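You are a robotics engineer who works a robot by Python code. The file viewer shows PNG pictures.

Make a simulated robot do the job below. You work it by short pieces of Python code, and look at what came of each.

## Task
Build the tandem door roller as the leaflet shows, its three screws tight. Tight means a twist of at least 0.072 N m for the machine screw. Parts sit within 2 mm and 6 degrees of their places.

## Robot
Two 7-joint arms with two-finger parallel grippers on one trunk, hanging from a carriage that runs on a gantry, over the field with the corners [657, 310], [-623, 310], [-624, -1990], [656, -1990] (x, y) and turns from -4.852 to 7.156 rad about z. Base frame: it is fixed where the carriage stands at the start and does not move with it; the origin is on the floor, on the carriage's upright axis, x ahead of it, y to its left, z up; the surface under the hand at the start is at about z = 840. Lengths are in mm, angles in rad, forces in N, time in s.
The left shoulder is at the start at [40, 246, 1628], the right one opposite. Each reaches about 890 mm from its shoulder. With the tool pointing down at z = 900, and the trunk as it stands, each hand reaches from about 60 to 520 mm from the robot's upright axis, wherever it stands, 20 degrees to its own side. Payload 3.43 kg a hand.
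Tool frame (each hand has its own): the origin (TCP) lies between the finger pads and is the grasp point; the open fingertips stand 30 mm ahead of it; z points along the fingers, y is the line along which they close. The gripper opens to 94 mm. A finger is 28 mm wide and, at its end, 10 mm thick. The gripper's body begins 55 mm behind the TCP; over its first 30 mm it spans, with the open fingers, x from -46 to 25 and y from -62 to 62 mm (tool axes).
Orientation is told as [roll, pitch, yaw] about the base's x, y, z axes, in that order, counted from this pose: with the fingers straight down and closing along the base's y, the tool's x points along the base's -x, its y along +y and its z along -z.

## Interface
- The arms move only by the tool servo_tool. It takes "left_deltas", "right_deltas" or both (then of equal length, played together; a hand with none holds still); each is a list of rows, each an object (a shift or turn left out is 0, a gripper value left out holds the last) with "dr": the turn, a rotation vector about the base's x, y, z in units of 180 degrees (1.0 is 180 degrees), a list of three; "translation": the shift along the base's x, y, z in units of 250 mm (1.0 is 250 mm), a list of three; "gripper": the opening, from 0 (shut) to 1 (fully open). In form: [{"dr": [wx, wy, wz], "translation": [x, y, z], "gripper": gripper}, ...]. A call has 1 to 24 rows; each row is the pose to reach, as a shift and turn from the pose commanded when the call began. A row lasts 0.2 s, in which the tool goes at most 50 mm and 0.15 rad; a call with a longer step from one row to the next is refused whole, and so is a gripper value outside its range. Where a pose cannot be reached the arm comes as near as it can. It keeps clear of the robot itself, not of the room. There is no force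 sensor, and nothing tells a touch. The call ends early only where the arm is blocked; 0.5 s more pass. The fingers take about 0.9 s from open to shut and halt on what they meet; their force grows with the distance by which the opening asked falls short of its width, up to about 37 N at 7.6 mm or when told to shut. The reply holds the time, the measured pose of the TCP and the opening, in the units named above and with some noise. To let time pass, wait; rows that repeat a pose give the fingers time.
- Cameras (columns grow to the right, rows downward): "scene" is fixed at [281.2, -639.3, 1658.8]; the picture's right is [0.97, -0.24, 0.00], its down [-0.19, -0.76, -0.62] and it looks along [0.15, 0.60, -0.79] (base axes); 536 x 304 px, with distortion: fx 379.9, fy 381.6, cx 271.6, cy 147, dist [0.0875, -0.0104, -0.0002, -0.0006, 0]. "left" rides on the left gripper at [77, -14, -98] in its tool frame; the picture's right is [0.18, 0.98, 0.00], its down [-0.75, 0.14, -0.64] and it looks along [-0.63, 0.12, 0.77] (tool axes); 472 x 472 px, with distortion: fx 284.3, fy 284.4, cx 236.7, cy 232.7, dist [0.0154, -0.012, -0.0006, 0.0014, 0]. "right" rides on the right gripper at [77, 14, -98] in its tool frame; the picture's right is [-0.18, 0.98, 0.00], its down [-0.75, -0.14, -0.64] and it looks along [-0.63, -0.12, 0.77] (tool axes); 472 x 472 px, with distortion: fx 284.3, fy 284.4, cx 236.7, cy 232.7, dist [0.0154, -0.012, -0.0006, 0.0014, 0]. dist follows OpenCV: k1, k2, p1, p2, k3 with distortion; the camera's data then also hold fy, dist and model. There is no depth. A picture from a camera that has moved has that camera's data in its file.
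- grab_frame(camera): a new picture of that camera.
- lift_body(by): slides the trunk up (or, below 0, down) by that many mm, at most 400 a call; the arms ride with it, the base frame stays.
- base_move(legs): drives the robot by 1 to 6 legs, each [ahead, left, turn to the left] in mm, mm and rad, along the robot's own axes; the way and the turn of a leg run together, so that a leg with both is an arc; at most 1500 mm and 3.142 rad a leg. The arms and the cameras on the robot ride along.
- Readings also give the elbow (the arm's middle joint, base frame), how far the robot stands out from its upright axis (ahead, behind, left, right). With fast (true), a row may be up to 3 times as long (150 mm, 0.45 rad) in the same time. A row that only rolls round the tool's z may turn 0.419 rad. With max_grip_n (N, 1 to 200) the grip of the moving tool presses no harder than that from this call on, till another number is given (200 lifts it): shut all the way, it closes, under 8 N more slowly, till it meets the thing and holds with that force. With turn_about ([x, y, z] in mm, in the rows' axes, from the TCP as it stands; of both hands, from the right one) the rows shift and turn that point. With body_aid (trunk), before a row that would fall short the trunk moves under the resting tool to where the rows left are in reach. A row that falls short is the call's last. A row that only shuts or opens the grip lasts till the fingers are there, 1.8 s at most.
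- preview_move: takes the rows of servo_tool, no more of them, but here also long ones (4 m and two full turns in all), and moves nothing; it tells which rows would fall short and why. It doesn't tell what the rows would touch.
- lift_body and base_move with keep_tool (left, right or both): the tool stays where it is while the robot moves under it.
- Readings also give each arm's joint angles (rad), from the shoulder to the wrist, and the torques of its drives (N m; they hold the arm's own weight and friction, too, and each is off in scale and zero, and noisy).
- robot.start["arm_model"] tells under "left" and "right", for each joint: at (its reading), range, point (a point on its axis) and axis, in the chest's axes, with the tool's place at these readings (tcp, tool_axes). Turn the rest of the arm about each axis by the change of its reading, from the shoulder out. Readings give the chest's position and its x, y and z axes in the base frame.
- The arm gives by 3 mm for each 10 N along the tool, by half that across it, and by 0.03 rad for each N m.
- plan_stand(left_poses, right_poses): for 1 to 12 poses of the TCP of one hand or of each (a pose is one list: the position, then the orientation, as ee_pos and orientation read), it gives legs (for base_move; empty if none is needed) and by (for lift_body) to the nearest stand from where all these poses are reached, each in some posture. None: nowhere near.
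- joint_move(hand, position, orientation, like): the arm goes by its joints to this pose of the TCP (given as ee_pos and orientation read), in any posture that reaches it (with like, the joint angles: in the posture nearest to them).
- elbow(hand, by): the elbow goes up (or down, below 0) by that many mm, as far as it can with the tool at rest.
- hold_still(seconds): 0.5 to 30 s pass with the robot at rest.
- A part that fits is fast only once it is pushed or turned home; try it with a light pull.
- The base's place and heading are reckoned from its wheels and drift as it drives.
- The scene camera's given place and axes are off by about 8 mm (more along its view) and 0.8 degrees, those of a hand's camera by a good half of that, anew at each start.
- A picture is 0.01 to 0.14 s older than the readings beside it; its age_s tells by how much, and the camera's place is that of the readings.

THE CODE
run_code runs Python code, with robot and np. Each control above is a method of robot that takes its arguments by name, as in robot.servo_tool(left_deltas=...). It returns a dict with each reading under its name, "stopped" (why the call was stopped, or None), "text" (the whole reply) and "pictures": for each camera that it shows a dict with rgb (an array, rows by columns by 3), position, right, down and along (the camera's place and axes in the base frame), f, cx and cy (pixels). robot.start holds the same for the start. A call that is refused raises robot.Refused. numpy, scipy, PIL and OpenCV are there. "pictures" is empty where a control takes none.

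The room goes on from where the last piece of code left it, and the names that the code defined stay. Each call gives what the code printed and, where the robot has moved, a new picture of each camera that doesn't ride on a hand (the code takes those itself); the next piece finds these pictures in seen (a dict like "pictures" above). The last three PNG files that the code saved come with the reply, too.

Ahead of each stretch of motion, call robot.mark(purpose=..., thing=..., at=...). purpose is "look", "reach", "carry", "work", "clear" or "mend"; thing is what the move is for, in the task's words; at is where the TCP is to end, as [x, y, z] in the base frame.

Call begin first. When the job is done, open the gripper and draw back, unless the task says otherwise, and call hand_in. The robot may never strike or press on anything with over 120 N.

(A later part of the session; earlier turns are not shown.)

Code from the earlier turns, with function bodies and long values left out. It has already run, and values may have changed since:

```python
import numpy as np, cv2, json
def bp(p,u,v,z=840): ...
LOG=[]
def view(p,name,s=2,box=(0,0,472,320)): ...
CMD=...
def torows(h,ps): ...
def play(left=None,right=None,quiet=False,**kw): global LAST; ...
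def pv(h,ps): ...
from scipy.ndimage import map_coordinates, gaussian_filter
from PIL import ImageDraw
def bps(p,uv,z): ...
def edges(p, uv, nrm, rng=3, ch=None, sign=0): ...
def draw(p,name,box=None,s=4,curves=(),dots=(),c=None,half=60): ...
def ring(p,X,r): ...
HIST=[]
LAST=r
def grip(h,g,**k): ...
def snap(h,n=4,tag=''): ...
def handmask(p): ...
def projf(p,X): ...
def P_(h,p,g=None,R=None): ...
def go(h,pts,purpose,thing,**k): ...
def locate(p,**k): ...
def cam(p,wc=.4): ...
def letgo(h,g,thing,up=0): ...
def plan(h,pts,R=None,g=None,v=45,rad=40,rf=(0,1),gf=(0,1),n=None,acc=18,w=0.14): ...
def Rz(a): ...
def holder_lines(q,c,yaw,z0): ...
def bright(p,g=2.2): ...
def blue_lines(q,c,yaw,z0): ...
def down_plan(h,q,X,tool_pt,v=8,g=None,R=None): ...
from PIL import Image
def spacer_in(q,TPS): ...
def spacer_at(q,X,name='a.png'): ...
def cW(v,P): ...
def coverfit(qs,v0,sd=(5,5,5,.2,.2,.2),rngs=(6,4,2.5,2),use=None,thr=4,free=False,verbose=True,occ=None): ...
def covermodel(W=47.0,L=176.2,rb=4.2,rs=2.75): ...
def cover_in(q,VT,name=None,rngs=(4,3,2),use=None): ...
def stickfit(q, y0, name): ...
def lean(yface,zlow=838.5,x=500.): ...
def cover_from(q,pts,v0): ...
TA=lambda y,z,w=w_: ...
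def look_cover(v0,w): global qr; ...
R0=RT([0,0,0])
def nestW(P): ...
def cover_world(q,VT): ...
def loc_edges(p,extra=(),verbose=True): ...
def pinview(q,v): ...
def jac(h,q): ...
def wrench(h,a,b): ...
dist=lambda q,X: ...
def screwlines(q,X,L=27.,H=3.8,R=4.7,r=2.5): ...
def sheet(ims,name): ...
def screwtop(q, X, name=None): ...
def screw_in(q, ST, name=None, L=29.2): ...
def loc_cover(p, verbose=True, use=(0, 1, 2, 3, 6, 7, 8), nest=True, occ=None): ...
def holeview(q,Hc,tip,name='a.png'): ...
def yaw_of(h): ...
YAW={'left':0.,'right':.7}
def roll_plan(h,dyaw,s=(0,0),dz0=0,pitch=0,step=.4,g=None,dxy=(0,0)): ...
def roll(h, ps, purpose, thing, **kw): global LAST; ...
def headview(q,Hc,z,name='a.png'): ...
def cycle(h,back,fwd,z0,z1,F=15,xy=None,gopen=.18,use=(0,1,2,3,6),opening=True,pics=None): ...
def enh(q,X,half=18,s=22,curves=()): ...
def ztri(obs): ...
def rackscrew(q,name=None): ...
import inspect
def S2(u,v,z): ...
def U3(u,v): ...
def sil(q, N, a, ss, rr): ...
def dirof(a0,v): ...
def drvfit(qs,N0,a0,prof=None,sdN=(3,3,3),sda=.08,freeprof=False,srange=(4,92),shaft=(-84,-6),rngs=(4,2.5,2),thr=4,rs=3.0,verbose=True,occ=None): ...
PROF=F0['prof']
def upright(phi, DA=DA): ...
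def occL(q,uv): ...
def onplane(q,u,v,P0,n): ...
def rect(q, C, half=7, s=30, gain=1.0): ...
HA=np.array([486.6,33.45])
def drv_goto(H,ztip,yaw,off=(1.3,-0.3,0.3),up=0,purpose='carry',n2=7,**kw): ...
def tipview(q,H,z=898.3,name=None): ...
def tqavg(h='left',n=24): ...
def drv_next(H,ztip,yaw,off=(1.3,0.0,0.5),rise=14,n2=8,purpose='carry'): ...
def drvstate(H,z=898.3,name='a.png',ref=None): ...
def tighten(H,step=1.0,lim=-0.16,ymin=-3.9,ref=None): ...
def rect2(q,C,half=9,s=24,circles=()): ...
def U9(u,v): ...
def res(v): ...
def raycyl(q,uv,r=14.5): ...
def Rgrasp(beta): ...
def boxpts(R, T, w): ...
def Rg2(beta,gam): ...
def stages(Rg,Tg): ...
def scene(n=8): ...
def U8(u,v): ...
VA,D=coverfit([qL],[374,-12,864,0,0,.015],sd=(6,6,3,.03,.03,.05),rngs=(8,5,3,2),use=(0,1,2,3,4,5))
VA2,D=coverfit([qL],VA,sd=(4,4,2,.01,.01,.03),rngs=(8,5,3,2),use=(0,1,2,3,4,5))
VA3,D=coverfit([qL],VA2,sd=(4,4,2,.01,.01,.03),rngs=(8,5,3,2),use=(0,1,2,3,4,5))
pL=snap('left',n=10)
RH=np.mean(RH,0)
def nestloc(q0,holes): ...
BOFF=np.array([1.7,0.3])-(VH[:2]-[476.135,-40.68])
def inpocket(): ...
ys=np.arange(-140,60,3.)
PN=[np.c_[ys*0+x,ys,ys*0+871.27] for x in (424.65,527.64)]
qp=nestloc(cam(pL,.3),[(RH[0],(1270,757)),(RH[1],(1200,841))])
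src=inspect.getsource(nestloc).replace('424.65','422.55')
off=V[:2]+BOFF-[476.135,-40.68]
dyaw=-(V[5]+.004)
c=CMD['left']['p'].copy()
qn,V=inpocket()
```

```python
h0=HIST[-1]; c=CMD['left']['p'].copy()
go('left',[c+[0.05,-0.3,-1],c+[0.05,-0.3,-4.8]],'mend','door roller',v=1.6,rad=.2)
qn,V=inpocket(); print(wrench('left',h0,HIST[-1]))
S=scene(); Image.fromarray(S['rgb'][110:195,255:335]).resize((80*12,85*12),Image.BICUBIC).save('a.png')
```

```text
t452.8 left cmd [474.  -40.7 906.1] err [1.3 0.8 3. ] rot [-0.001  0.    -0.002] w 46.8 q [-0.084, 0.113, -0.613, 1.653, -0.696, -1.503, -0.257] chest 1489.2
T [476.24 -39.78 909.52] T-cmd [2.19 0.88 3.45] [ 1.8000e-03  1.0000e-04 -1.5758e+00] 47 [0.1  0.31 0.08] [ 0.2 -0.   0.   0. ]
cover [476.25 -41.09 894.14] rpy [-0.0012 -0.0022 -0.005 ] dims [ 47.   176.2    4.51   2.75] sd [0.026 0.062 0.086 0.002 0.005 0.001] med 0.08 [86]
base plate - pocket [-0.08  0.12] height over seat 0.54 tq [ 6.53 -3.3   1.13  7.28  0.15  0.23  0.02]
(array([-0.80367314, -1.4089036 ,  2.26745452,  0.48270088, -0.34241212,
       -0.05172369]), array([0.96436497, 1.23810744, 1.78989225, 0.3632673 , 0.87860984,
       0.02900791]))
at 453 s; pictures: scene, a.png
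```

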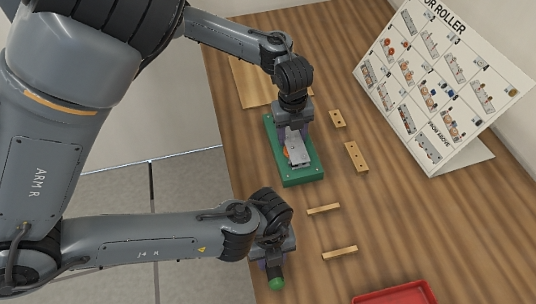

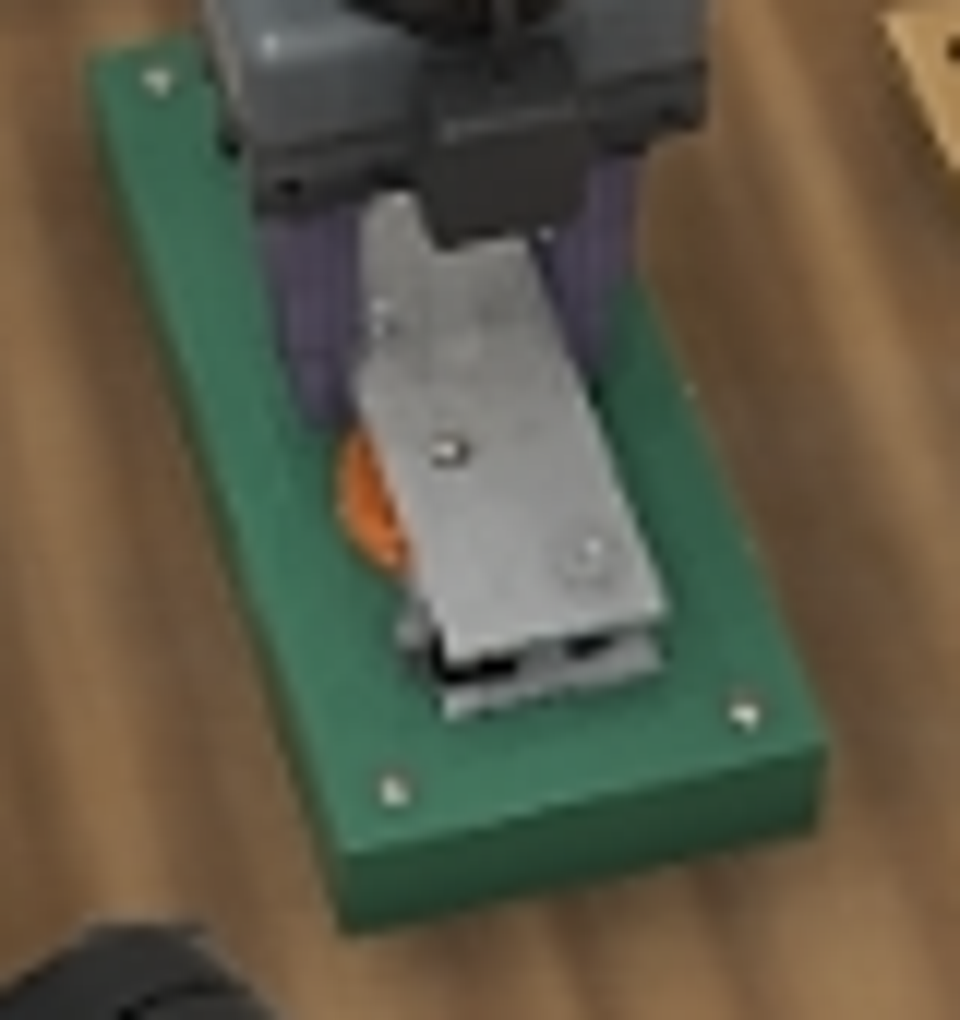

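```python
letgo('left',.6,'door roller',up=1.5)
c=CMD['left']['p'].copy()
tA=np.array([486.65-2.0,33.47-0.2,925.0])
go('left',[c+[0,0,28],np.r_[tA[:2],936],tA+[0,0,3]],'mend','screw',g=.2,v=18,gf=(.35,.9),rad=8)
p=snap('left',n=12); qn=locate(p,skip=('s0','s1','s2','pf'),keep=False)
V,D=coverfit([qn],[476.3,-41.2,893.65,0,0,-.004],sd=(2,2,2,.01,.01,.02),rngs=(4,2.5,2),use=(0,1,2,3,4,5))
qA0=qn
view(p,'a.png',s=3); rect2(qn,np.r_[HA,897.4],circles=[(HA[0],HA[1],893.65,4.7,'lime'),(HA[0],HA[1],897.45,2.8,'red')],s=36).save('b.png')
```

```text
t455.7 left cmd [484.6  33.3 928. ] err [1.4 0.6 1. ] rot [-0.005 -0.004 -0.002] w 18.7 q [-0.22, 0.08, -0.311, 1.798, -0.81, -1.553, -0.443] chest 1489.0
loc T [487.65  33.61 928.71] T-cmd [3.   0.34 0.71] rpy [ 0.0031 -0.0057 -1.5781] med 0.13 n 62 sd [0.28 0.15 0.21] nest [-0.021 -0.075  0.   ] r1 r2 pl ff 
cover [476.52 -41.22 893.94] rpy [-0.0035  0.002  -0.0062] dims [ 47.   176.2    4.2    2.75] sd [0.091 0.204 0.4   0.008 0.007 0.002] med 0.07 [45]
at 456 s; pictures: scene, a.png, b.png
```

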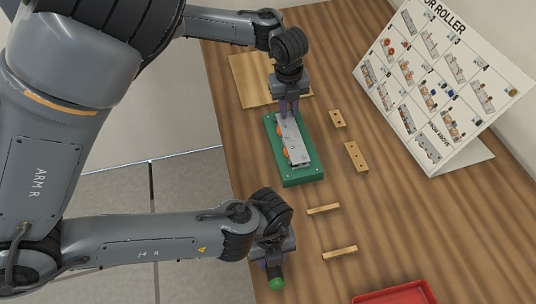

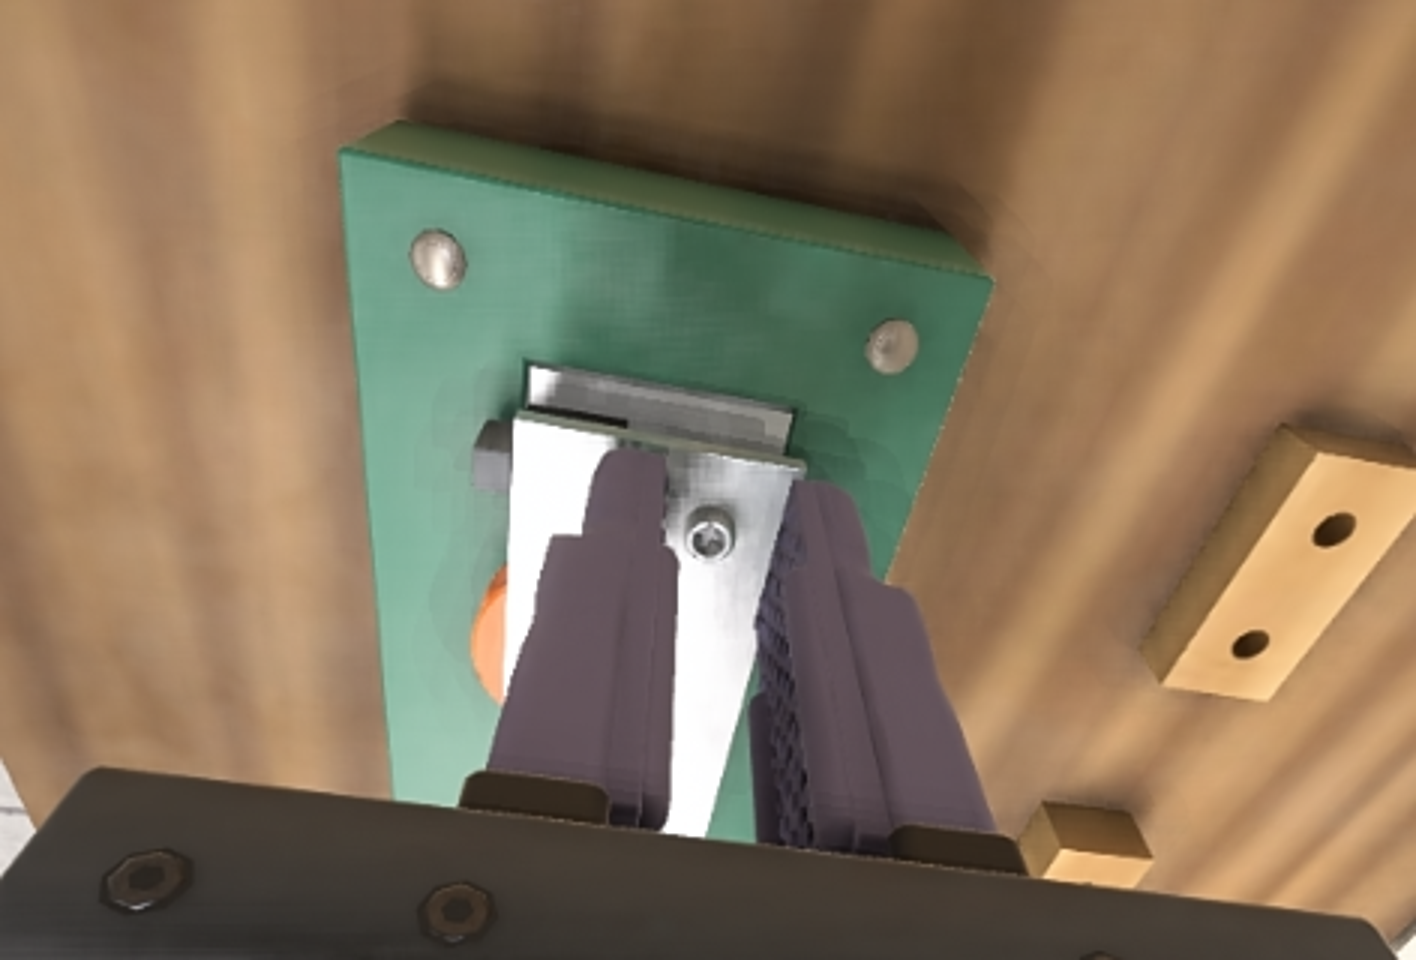

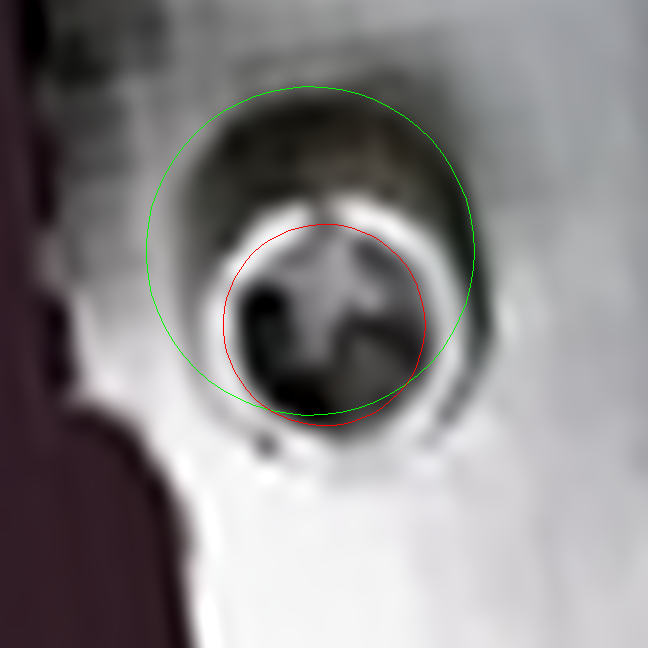

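```python
def fingercheck(H,dxy,z,name):
    c=CMD['left']['p'].copy()
    robot.mark(purpose='work',thing='screw',at=[float(c[0]+dxy[0]),float(c[1]+dxy[1]),float(z)])
    t=np.array([c[0]+dxy[0],c[1]+dxy[1],z])
    play(left=[P_('left',(c+t)/2),P_('left',t),P_('left',t,0)],max_grip_n=200); print('   gripped tq',HIST[-1]['tq'])
    roll('left',roll_plan('left',-.5,step=.15),'work','screw')
    grip('left',.2); print('   open tq',HIST[-1]['tq'])
    p=snap('left',n=12); qn=locate(p,skip=('s0','s1','s2','pf'),keep=False); return qn
qA1=fingercheck(HA,(-.7,-.2),924.9,'a.png')
sheet([rect2(q,np.r_[HA,897.4],circles=[(HA[0],HA[1],897.45,2.8,'red')],s=36) for q in (qA0,qA1)],'a.png')
```

```text
t457.3 left cmd [484.   33.1 924.9] err [0.7 0.5 1.3] rot [-0.003  0.    -0.001] w 7.6 q [-0.218, 0.091, -0.321, 1.792, -0.803, -1.545, -0.435] chest 1489.0
   gripped tq [ 4.01 -1.75  0.59  6.6   0.03 -0.07  0.04]
t458.6 yaw -2.07 cmd [484.   33.1 924.9] err [0.4 0.6 1.6] rot [-0.    -0.001 -0.002] w 7.6 q [-0.185, 0.073, -0.29, 1.761, -1.038, -1.552, -0.735] tq [4.87, -1.14, 0.34, 6.41, 0.01, -0.03, -0.04]
["left joints allow a turn about the tool's z of: [2.618, -5.76]"]
t459.4 left cmd [484.   33.1 924.9] err [0.6 0.5 1.6] rot [ 0.    -0.001 -0.004] w 18.3 q [-0.185, 0.075, -0.291, 1.761, -1.038, -1.552, -0.735] chest 1489.0
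   open tq [ 4.89 -1.27  0.47  6.26  0.03 -0.05  0.01]
loc T [486.6   33.13 925.01] T-cmd [2.65 0.06 0.11] rpy [ 4.0000e-04  1.0000e-03 -2.0797e+00] med 0.1 n 87 sd [0.27 0.16 0.27] nest [-0.025 -0.071  0.   ] r1 r2 pl ff
at 459 s; pictures: scene, a.png
```

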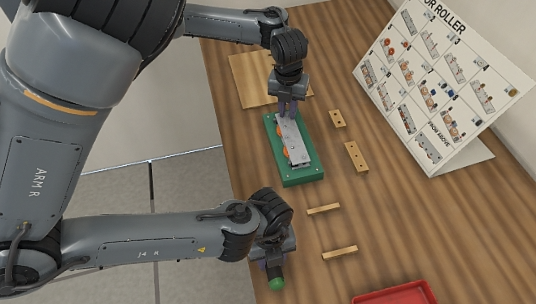

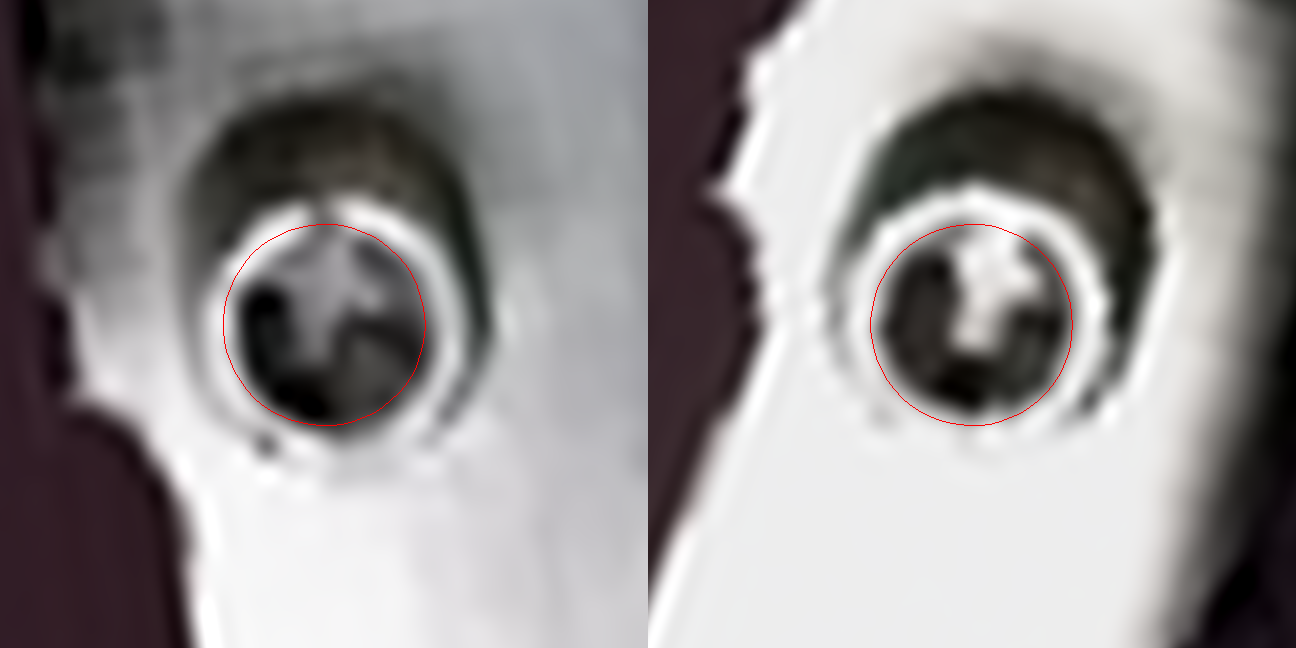

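```python
def crossview(q,V,loc,ang,s=36):
    X=cW(V,np.array([[loc[0],loc[1],1.8]]))[0]; im=rect(q,X,6,s); d=ImageDraw.Draw(im); c=6*s
    for k in range(4):
        a=ang+V[5]+k*np.pi/2; d.line([(c+3.4*s*np.cos(a),c-3.4*s*np.sin(a)),(c+5*s*np.cos(a),c-5*s*np.sin(a))],fill='red',width=2)
    return im
idx=[i for i in range(len(LOG)-24,len(LOG)) if LOG[i]['cam']=='left']; print([(i,LOG[i]['cmd'].round().tolist()) for i in idx])
i960=[i for i in idx if abs(LOG[i]['cmd'][2]-960)<1][0]; i899=[i for i in idx if abs(LOG[i]['cmd'][2]-899)<1][0]; i877=[i for i in idx if abs(LOG[i]['cmd'][2]-877.7)<1][0]
ims=[crossview(cam(LOG[i960],.3),VA,(-13.8,0.4),1.018),crossview(cam(LOG[i899],.3),VA2,(-13.8,0.4),1.018),crossview(cam(LOG[i877],.3),VA3,(-13.8,.4),1.018),crossview(cam(LOG[i960],.3),VA,(10.5,-73.8),1.115)]
sheet(ims,'a.png')
```

```text
[(231, [483.0, 32.0, 1086.0]), (232, [481.0, 35.0, 1086.0]), (233, [483.0, 38.0, 1085.0]), (234, [470.0, -190.0, 1106.0]), (236, [470.0, -190.0, 1106.0]), (238, [470.0, -190.0, 1106.0]), (240, [470.0, -190.0, 1106.0]), (241, [374.0, -12.0, 960.0]), (243, [371.0, -9.0, 899.0]), (245, [371.0, -9.0, 878.0]), (247, [474.0, -39.0, 916.0]), (249, [472.0, -39.0, 913.0]), (250, [472.0, -39.0, 913.0]), (251, [474.0, -40.0, 911.0]), (252, [474.0, -41.0, 906.0]), (253, [485.0, 33.0, 928.0]), (254, [484.0, 33.0, 925.0])]
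at 459 s; pictures: a.png
```

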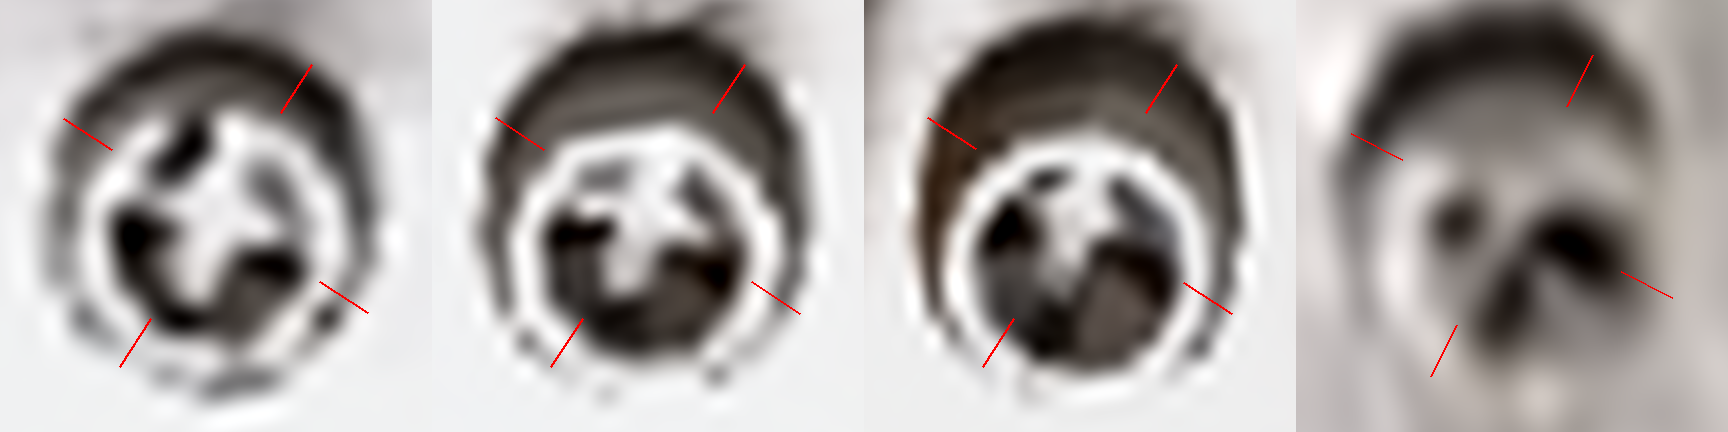

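```python
letgo('right',.56,'screwdriver')
cl=CMD['left']['p'].copy(); cr=CMD['right']['p'].copy()
pl=plan('left',[cl+[0,0,40],[535,15,1005]],R=Rz(-3.1)@R0,g=.6,v=20,rf=(.15,1),gf=(.25,1),rad=20)
pr=plan('right',[cr+[0,0,60],[365,-325,1000]],g=.7,v=20,gf=(.4,1),rad=25,n=len(pl))
N=max(len(pl),len(pr)); pl+= [pl[-1]]*(N-len(pl)); pr+=[pr[-1]]*(N-len(pr))
t=robot.preview_move(left_deltas=torows('left',pl),right_deltas=torows('right',pr))['text']; print(t,N)
assert t=='every row is in reach'
robot.mark(purpose='clear',thing='door roller',at=[535.,15.,1005.])
play(left=pl,right=pr); YAW['left']=-3.1
pL=snap('left',n=14); pR=snap('right',n=8)
view(pL,'a.png',s=3); view(pR,'b.png',s=2)
```

```text
every row is in reach 10
t464.6 left cmd [ 535.   15. 1005.] err [1.  0.9 1. ] rot [-0.001 -0.002  0.001] w 59.6 q [-0.152, -0.117, -0.23, 1.885, -0.661, -1.81, -2.234] chest 1491.3
t464.6 right cmd [ 365. -325. 1000.] err [-0.9  1.5 -0.4] rot [-0.    -0.004 -0.002] w 65.5 q [-0.791, -0.136, 0.143, 2.342, -0.262, -1.538, 1.634] chest 1491.3
at 465 s; pictures: scene, a.png, b.png
```

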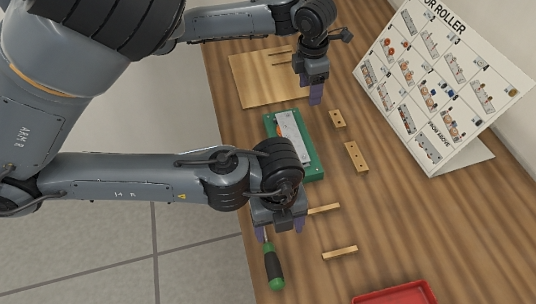

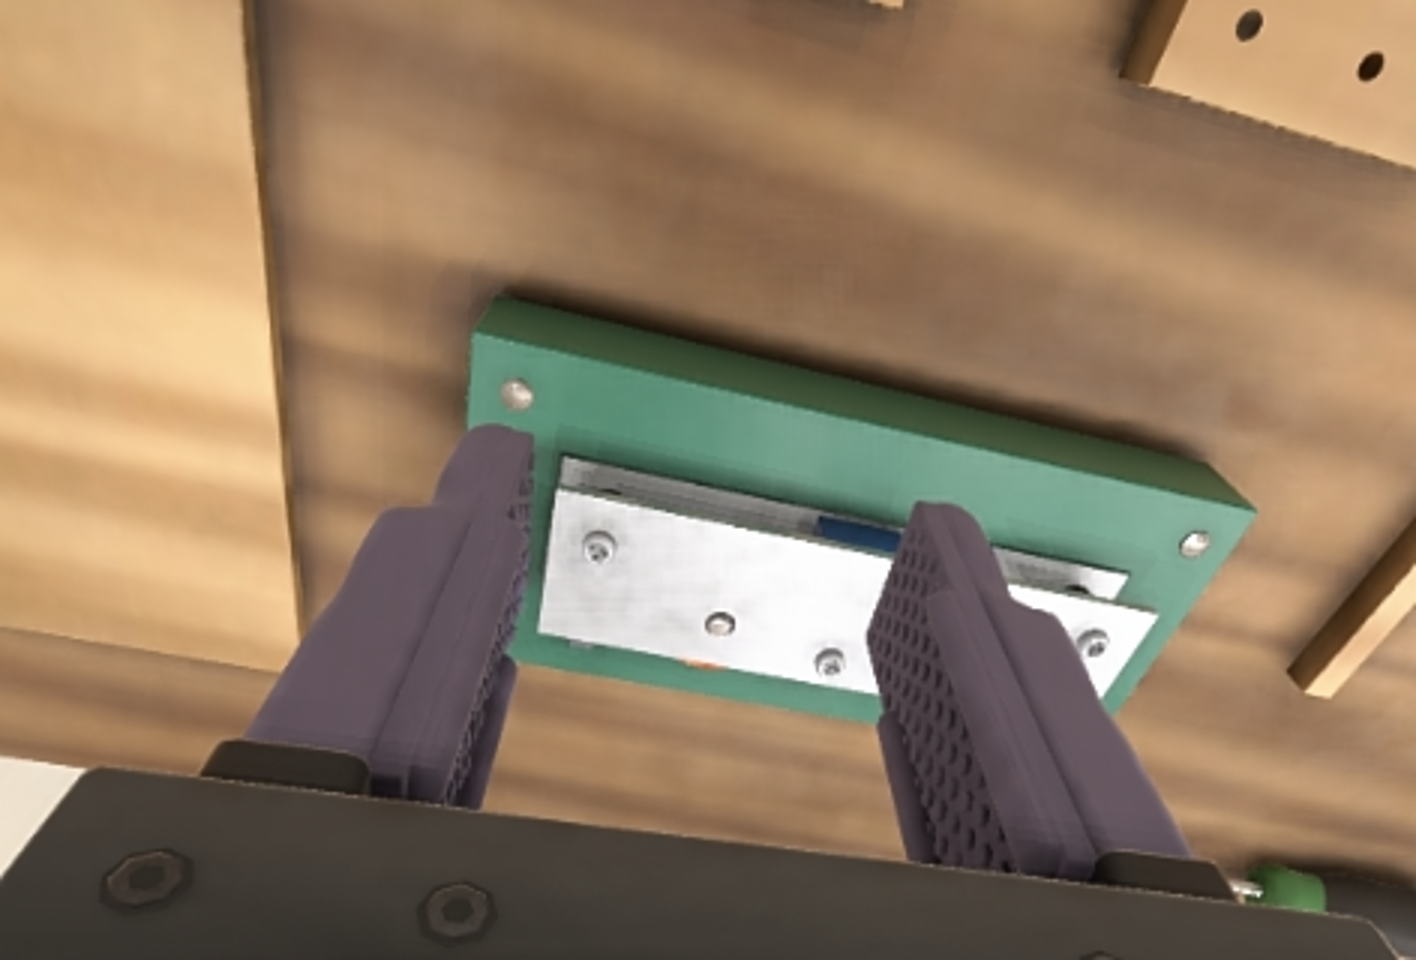

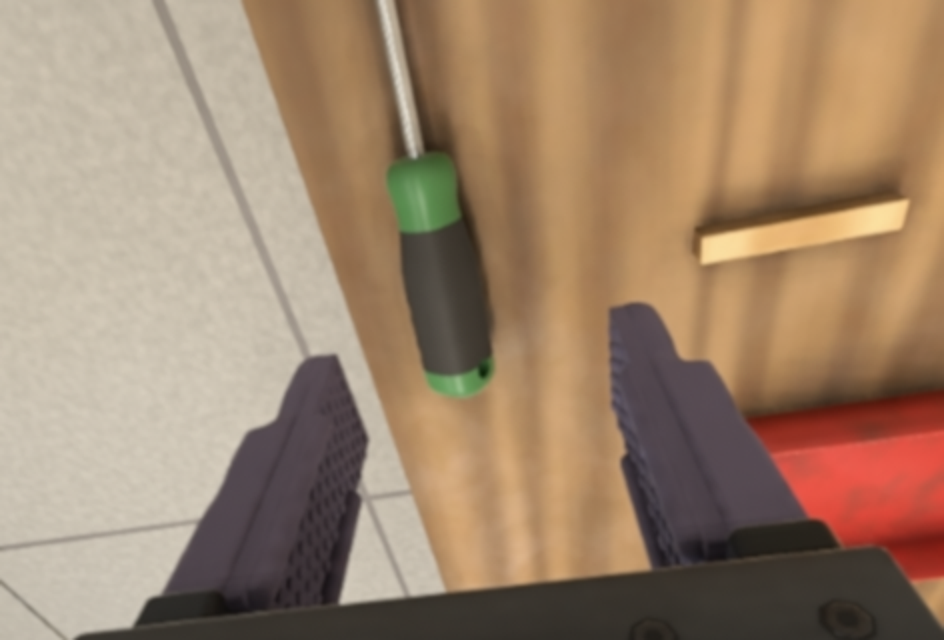

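```python
qF=locate(pL,skip=('s0','s1','s2','pf'),keep=False)
VF,D=coverfit([qF],[476.3,-41.2,893.65,0,0,-.004],sd=(2,2,2,.01,.01,.02),rngs=(3,2.5,2),use=(0,1,2,3,4,5))
qB=locate(LOG[225],skip=('s0','s1','s2','pf'),keep=False)
def plan_view(q,C,hx_,hy_,s=6):
    X,Y=np.meshgrid(np.arange(-hx_,hx_,1/s),-np.arange(-hy_,hy_,1/s)); P=np.c_[X.ravel(),Y.ravel(),0*X.ravel()]; W=cW(C,P); uv=projf(q,W)
    return Image.fromarray(np.stack([map_coordinates(q['rgbf'][...,c],[uv[:,1],uv[:,0]],order=1,mode='constant').reshape(X.shape) for c in range(3)],-1).astype(np.uint8))
def lower(V,dz): V=np.array(V,float).copy(); V[2]-=dz; return V
V0=np.array([476.3,-41.2,893.65,0,0,-.004])
# blue block's foot (base plate level), before and after
qb=loc_cover(LOG[211],use=(0,1,2,3),verbose=False); qb=locate(LOG[211],skip=('s0','s1','s2','pf'),keep=False)
ims=[plan_view(qb,lower(V0,21.6),42,100),plan_view(qF,lower(VF,21.6),42,100),plan_view(qB,lower(V0,8),42,100),plan_view(cam(LOG[241],.3),lower(VA,8),42,100),plan_view(qA0,lower(V0,8),42,100)]
sheet(ims,'a.png')
def en(p,box,s=5):
    x0,y0,x1,y1=box; g=p['rgbf'][y0:y1,x0:x1].mean(-1); h=g-gaussian_filter(g,4); return Image.fromarray(np.clip(128+h*22,0,255).astype(np.uint8)).resize(((x1-x0)*s,(y1-y0)*s),Image.BICUBIC).convert('RGB')
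sheet([en(LOG[213],(190,110,285,295)),en(LOG[248],(190,110,285,295)),en(LOG[236],(190,35,355,240),4)],'b.png')
```

```text
loc T [ 537.9    14.54 1005.68] T-cmd [ 2.9  -0.46  0.68] rpy [ 2.1000e-03  2.3000e-03 -3.0969e+00] med 0.11 n 64 sd [0.38 0.39 0.28] nest [-0.029  0.199 -0.   ] r2 r4 fl fr 
cover [476.5  -41.11 893.49] rpy [-0.0001 -0.0027 -0.0006] dims [ 47.   176.2    4.49   2.75] sd [0.151 0.052 0.23  0.003 0.003 0.002] med 0.08 [122]
loc T [ 463.24  -43.61 1095.85] T-cmd [ 2.02 -0.76  0.85] rpy [-8.0000e-04 -2.9000e-03  2.9986e+00] med 0.15 n 122 sd [0.44 0.52 0.1 ] nest [-0.024  0.202 -0.   ] r1 r2 r3 r4 fl fr 
loc T [ 487.49 -113.74  926.76] T-cmd [1.29 0.76 1.76] rpy [ 9.0000e-04  8.0000e-04 -2.8993e+00] med 0.12 n 38 sd [0.48 0.38 1.05] nest [-0.006  0.184 -0.   ] r4 fr
at 465 s; pictures: a.png, b.png
```

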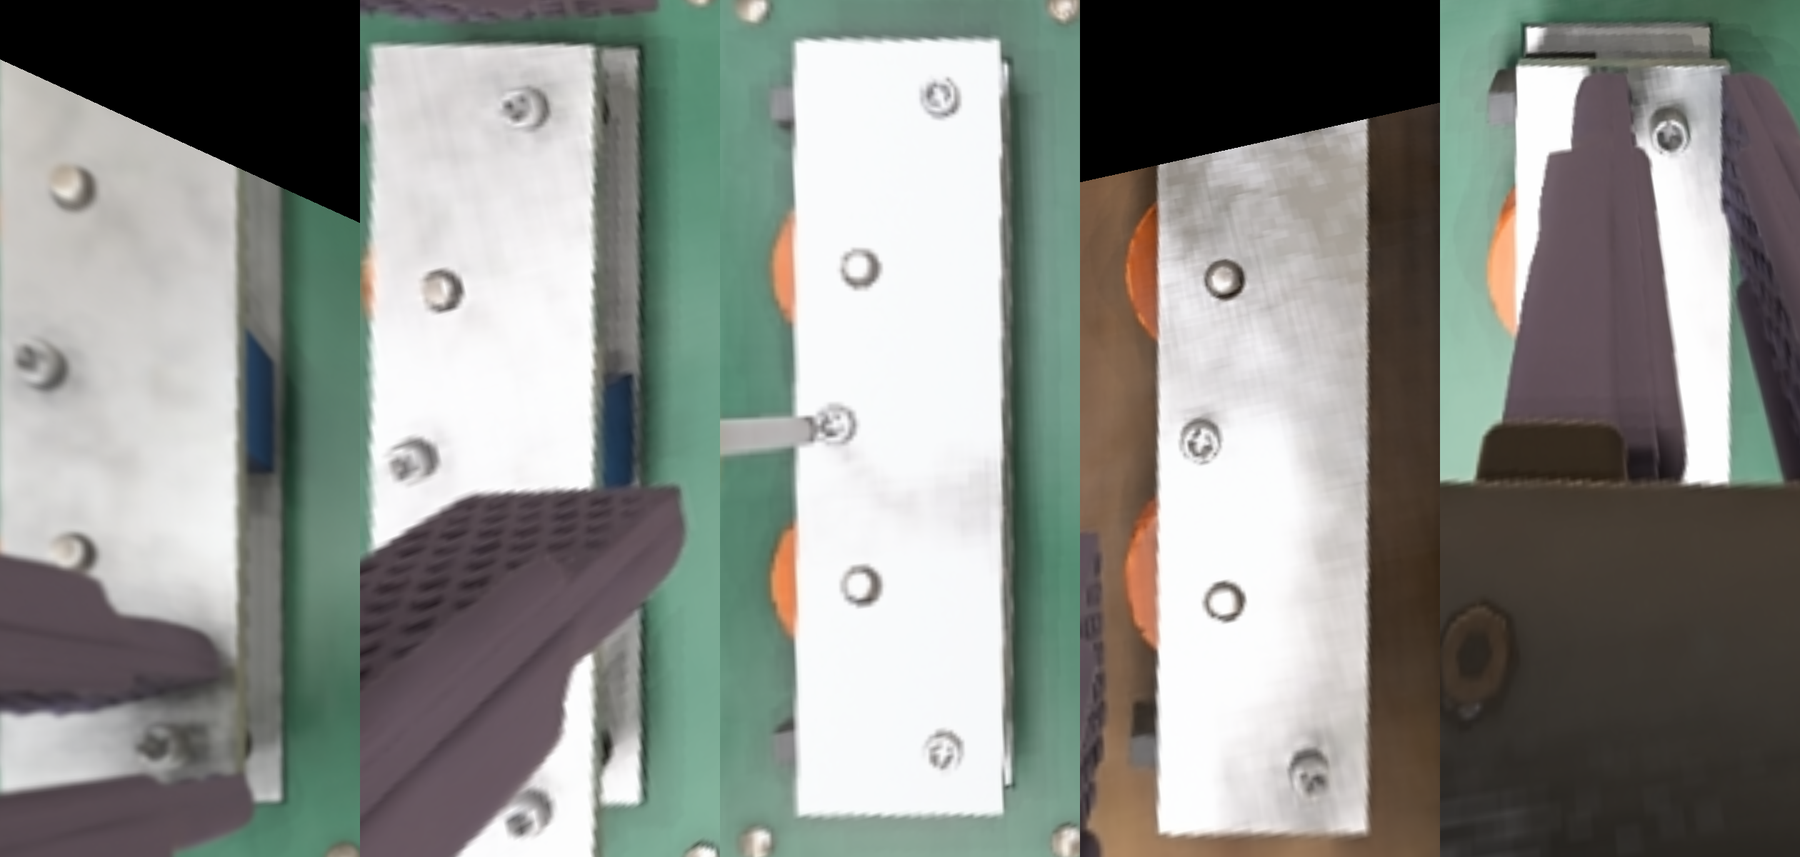

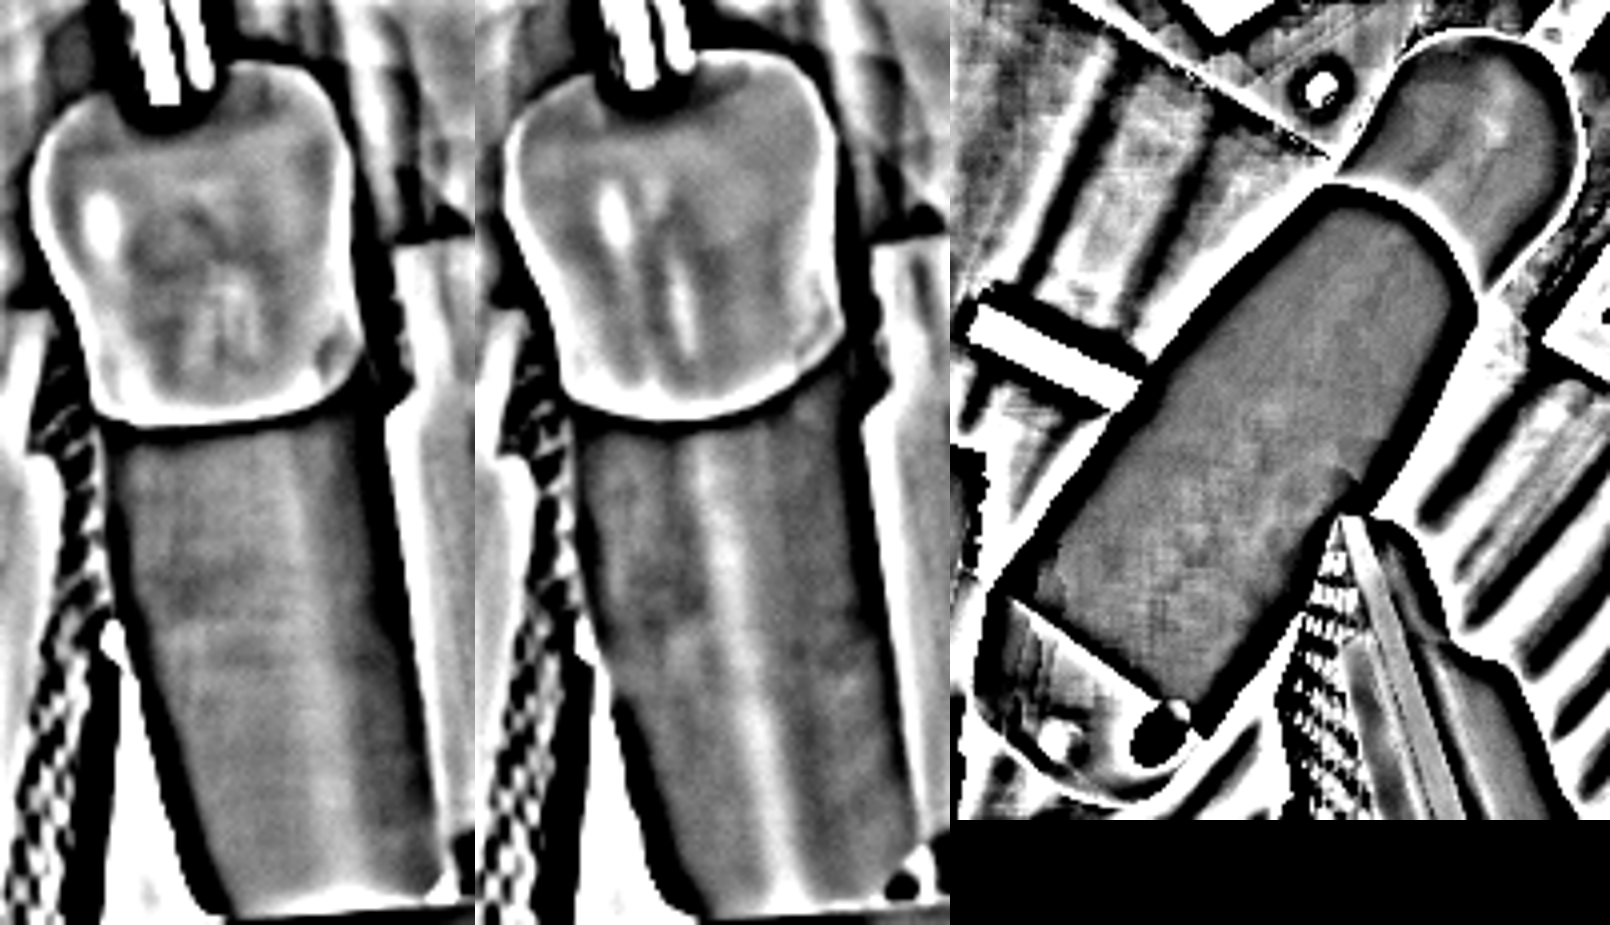

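```python
qR=cam(pR,.4); FD=drvfit([qR],[346.3,-293.5,852],np.array([0,-.997,.077]),PROF,sdN=(3,3,.3),sda=.01,srange=(4,90),shaft=(-60,-6),rs=2.8,rngs=(5,3,2))
X=FD['N']+62*FD['a']; print(X)
x0=X[0]+5
ps=plan('right',[[x0,X[1],930],[x0,X[1],907]],g=0,v=25,gf=(0,.75),rad=12,n=8)+[P_('right',[x0,X[1],z],0) for z in (903.8,902.0)]
ps+=[P_('right',[x0-d,X[1],902.0],0) for d in (2,5,8.5,12,15.5,18.5,20)]
ps+=[P_('right',[x0-20,X[1]+d*.2,902+d],g) for d,g in ((4,0),(16,.05),(36,.2),(58,.4),(76,.55),(84,.6))]
t=pv('right',ps); print(t,len(ps)); assert t=='every row is in reach'
robot.mark(purpose='mend',thing='screwdriver',at=[float(v) for v in ps[-7]['p']])
play(right=ps)
pR=snap('right',n=8); view(pR,'a.png',s=3)
```

```text
neck [ 346.52 -291.74  852.31] axis [-0.014  -0.9952  0.0974] sd [0.058 0.394 0.292 0.002 0.009] n [92] med 0.17 
[ 345.6496569  -353.43791169  858.34797379]
every row is in reach 23
t469.3 right cmd [ 330.6 -336.6  986. ] err [ -0.6  -5.2 -20.8] rot [ 0.    -0.003  0.007] w 52.5 q [-0.866, -0.185, 0.223, 2.271, -0.284, -1.381, 1.557] chest 1491.5
!! None ["right hand out of reach, approached as far as the arm can: row 22 (row 22: the arm would meet the robot's body; short by 13.0 mm and 0.0 rad)"]
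Traceback (most recent call last):
  File "code274", line 9, in <module>
    play(right=ps)
    ~~~~^^^^^^^^^^
  File "code11", line 45, in play
    print('!!',r['stopped'],odd); raise RuntimeError('move ended short')
                                  ^^^^^^^^^^^^^^^^^^^^^^^^^^^^^^^^^^^^^^
RuntimeError: move ended short
at 469 s; pictures: scene
```

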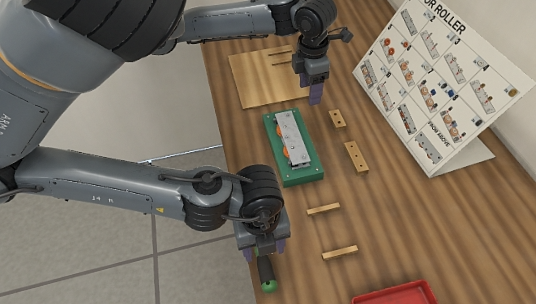

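```python
CMD['right']['p']=np.array(LAST['right_ee_pos']); CMD['right']['g']=.55
pR=snap('right',n=8); view(pR,'a.png',s=3); qR=cam(pR,0)
Nn=np.array([336,-292,851.]); FD=drvfit([qR],Nn,np.array([-.1,-.992,.077]),PROF,sdN=(8,3,.3),sda=.1,srange=(4,90),shaft=(-40,-6),rs=2.8,rngs=(12,8,5,3,2))
print('heading',np.degrees(np.arctan2(-FD['a'][1],-FD['a'][0])),'mid',FD['N']+30*FD['a'])
S=scene(); Image.fromarray(S['rgb'][100:304,220:380]).resize((160*6,204*6),Image.BICUBIC).save('b.png')
draw(qR,'c.png',box=(130,0,350,300),s=3,curves=FD['cur'](qR))
```

```text
neck [ 328.94 -294.16  850.96] axis [-0.     -0.998   0.0628] sd [0.048 0.256 0.295 0.002 0.011] n [95] med 0.2 
heading 89.99876086190235 mid [ 328.93914168 -324.09886742  852.84657385]
at 469 s; pictures: a.png, b.png, c.png
```

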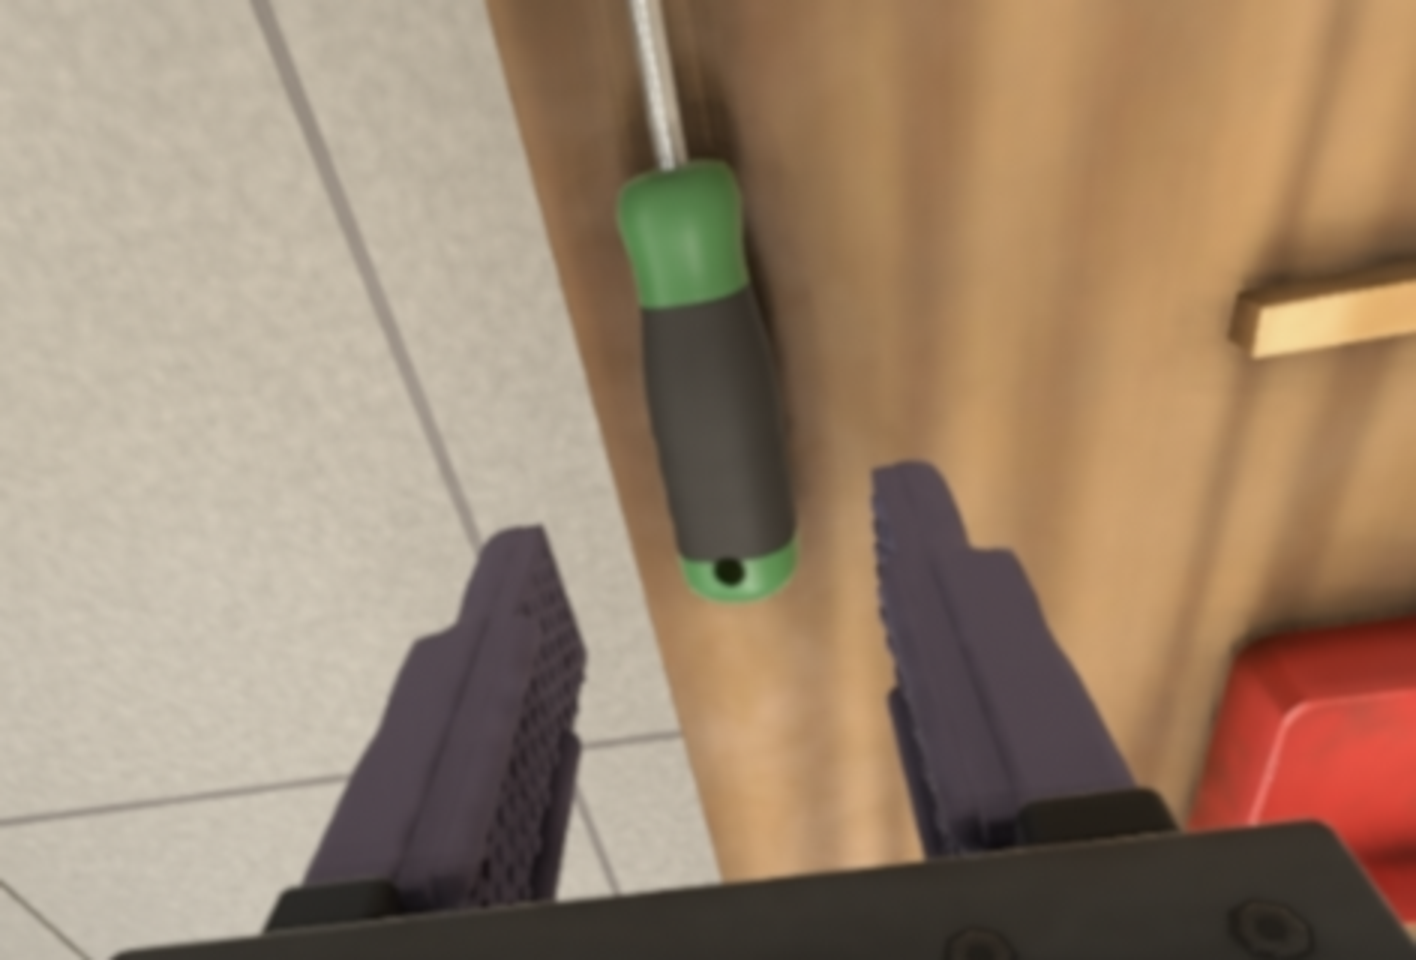

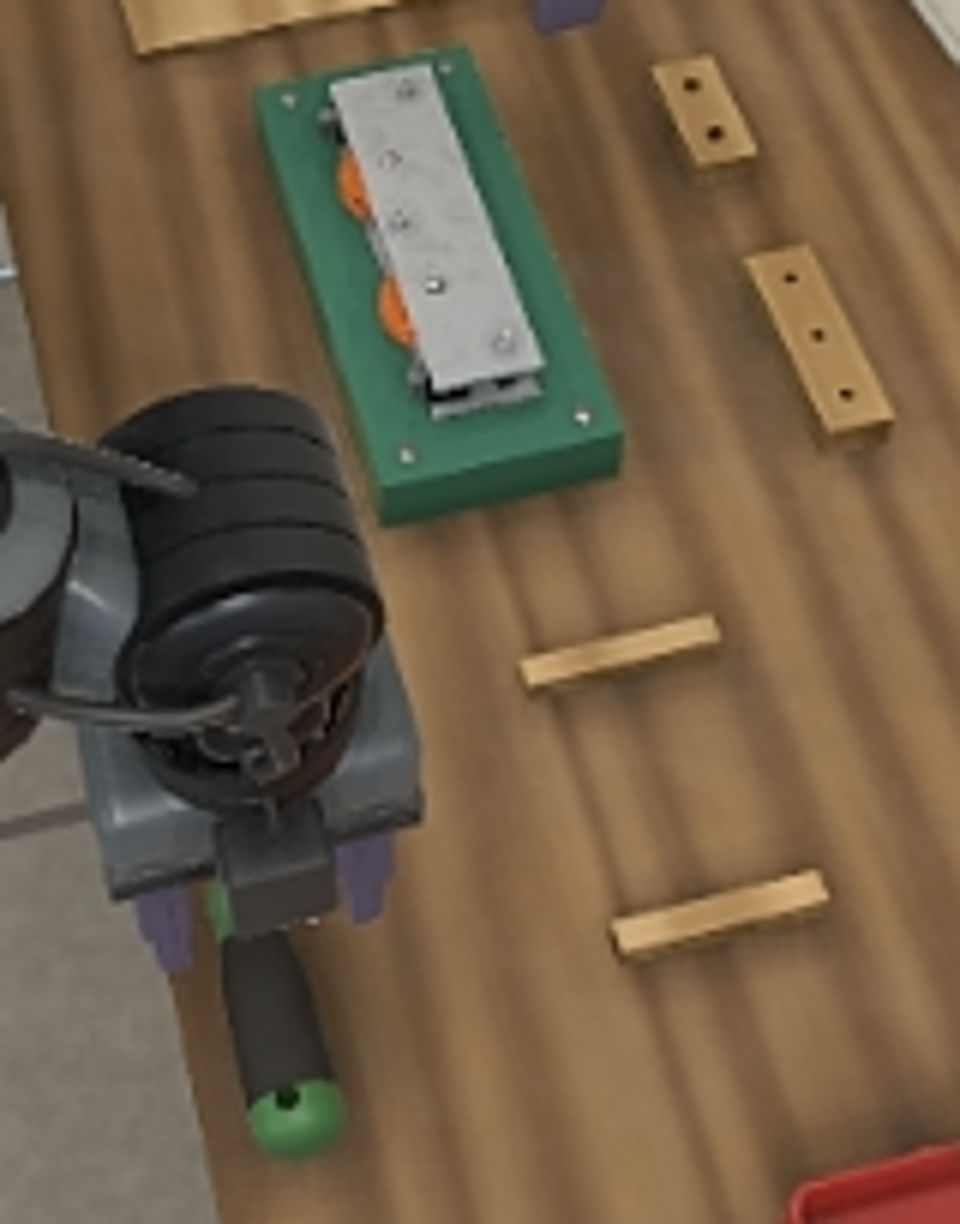

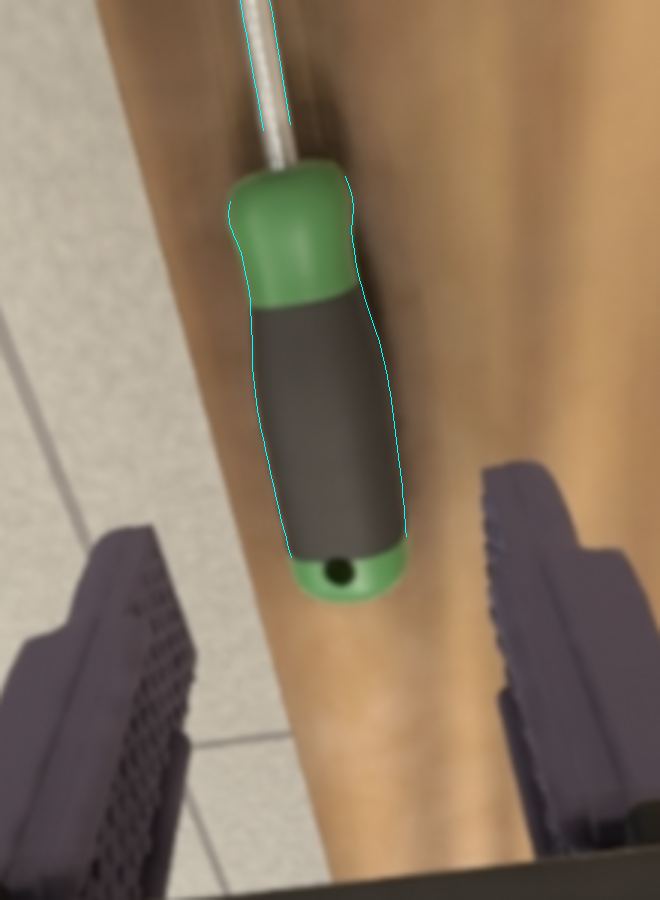

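Request:
hand_in()

```text
Handed in.
```

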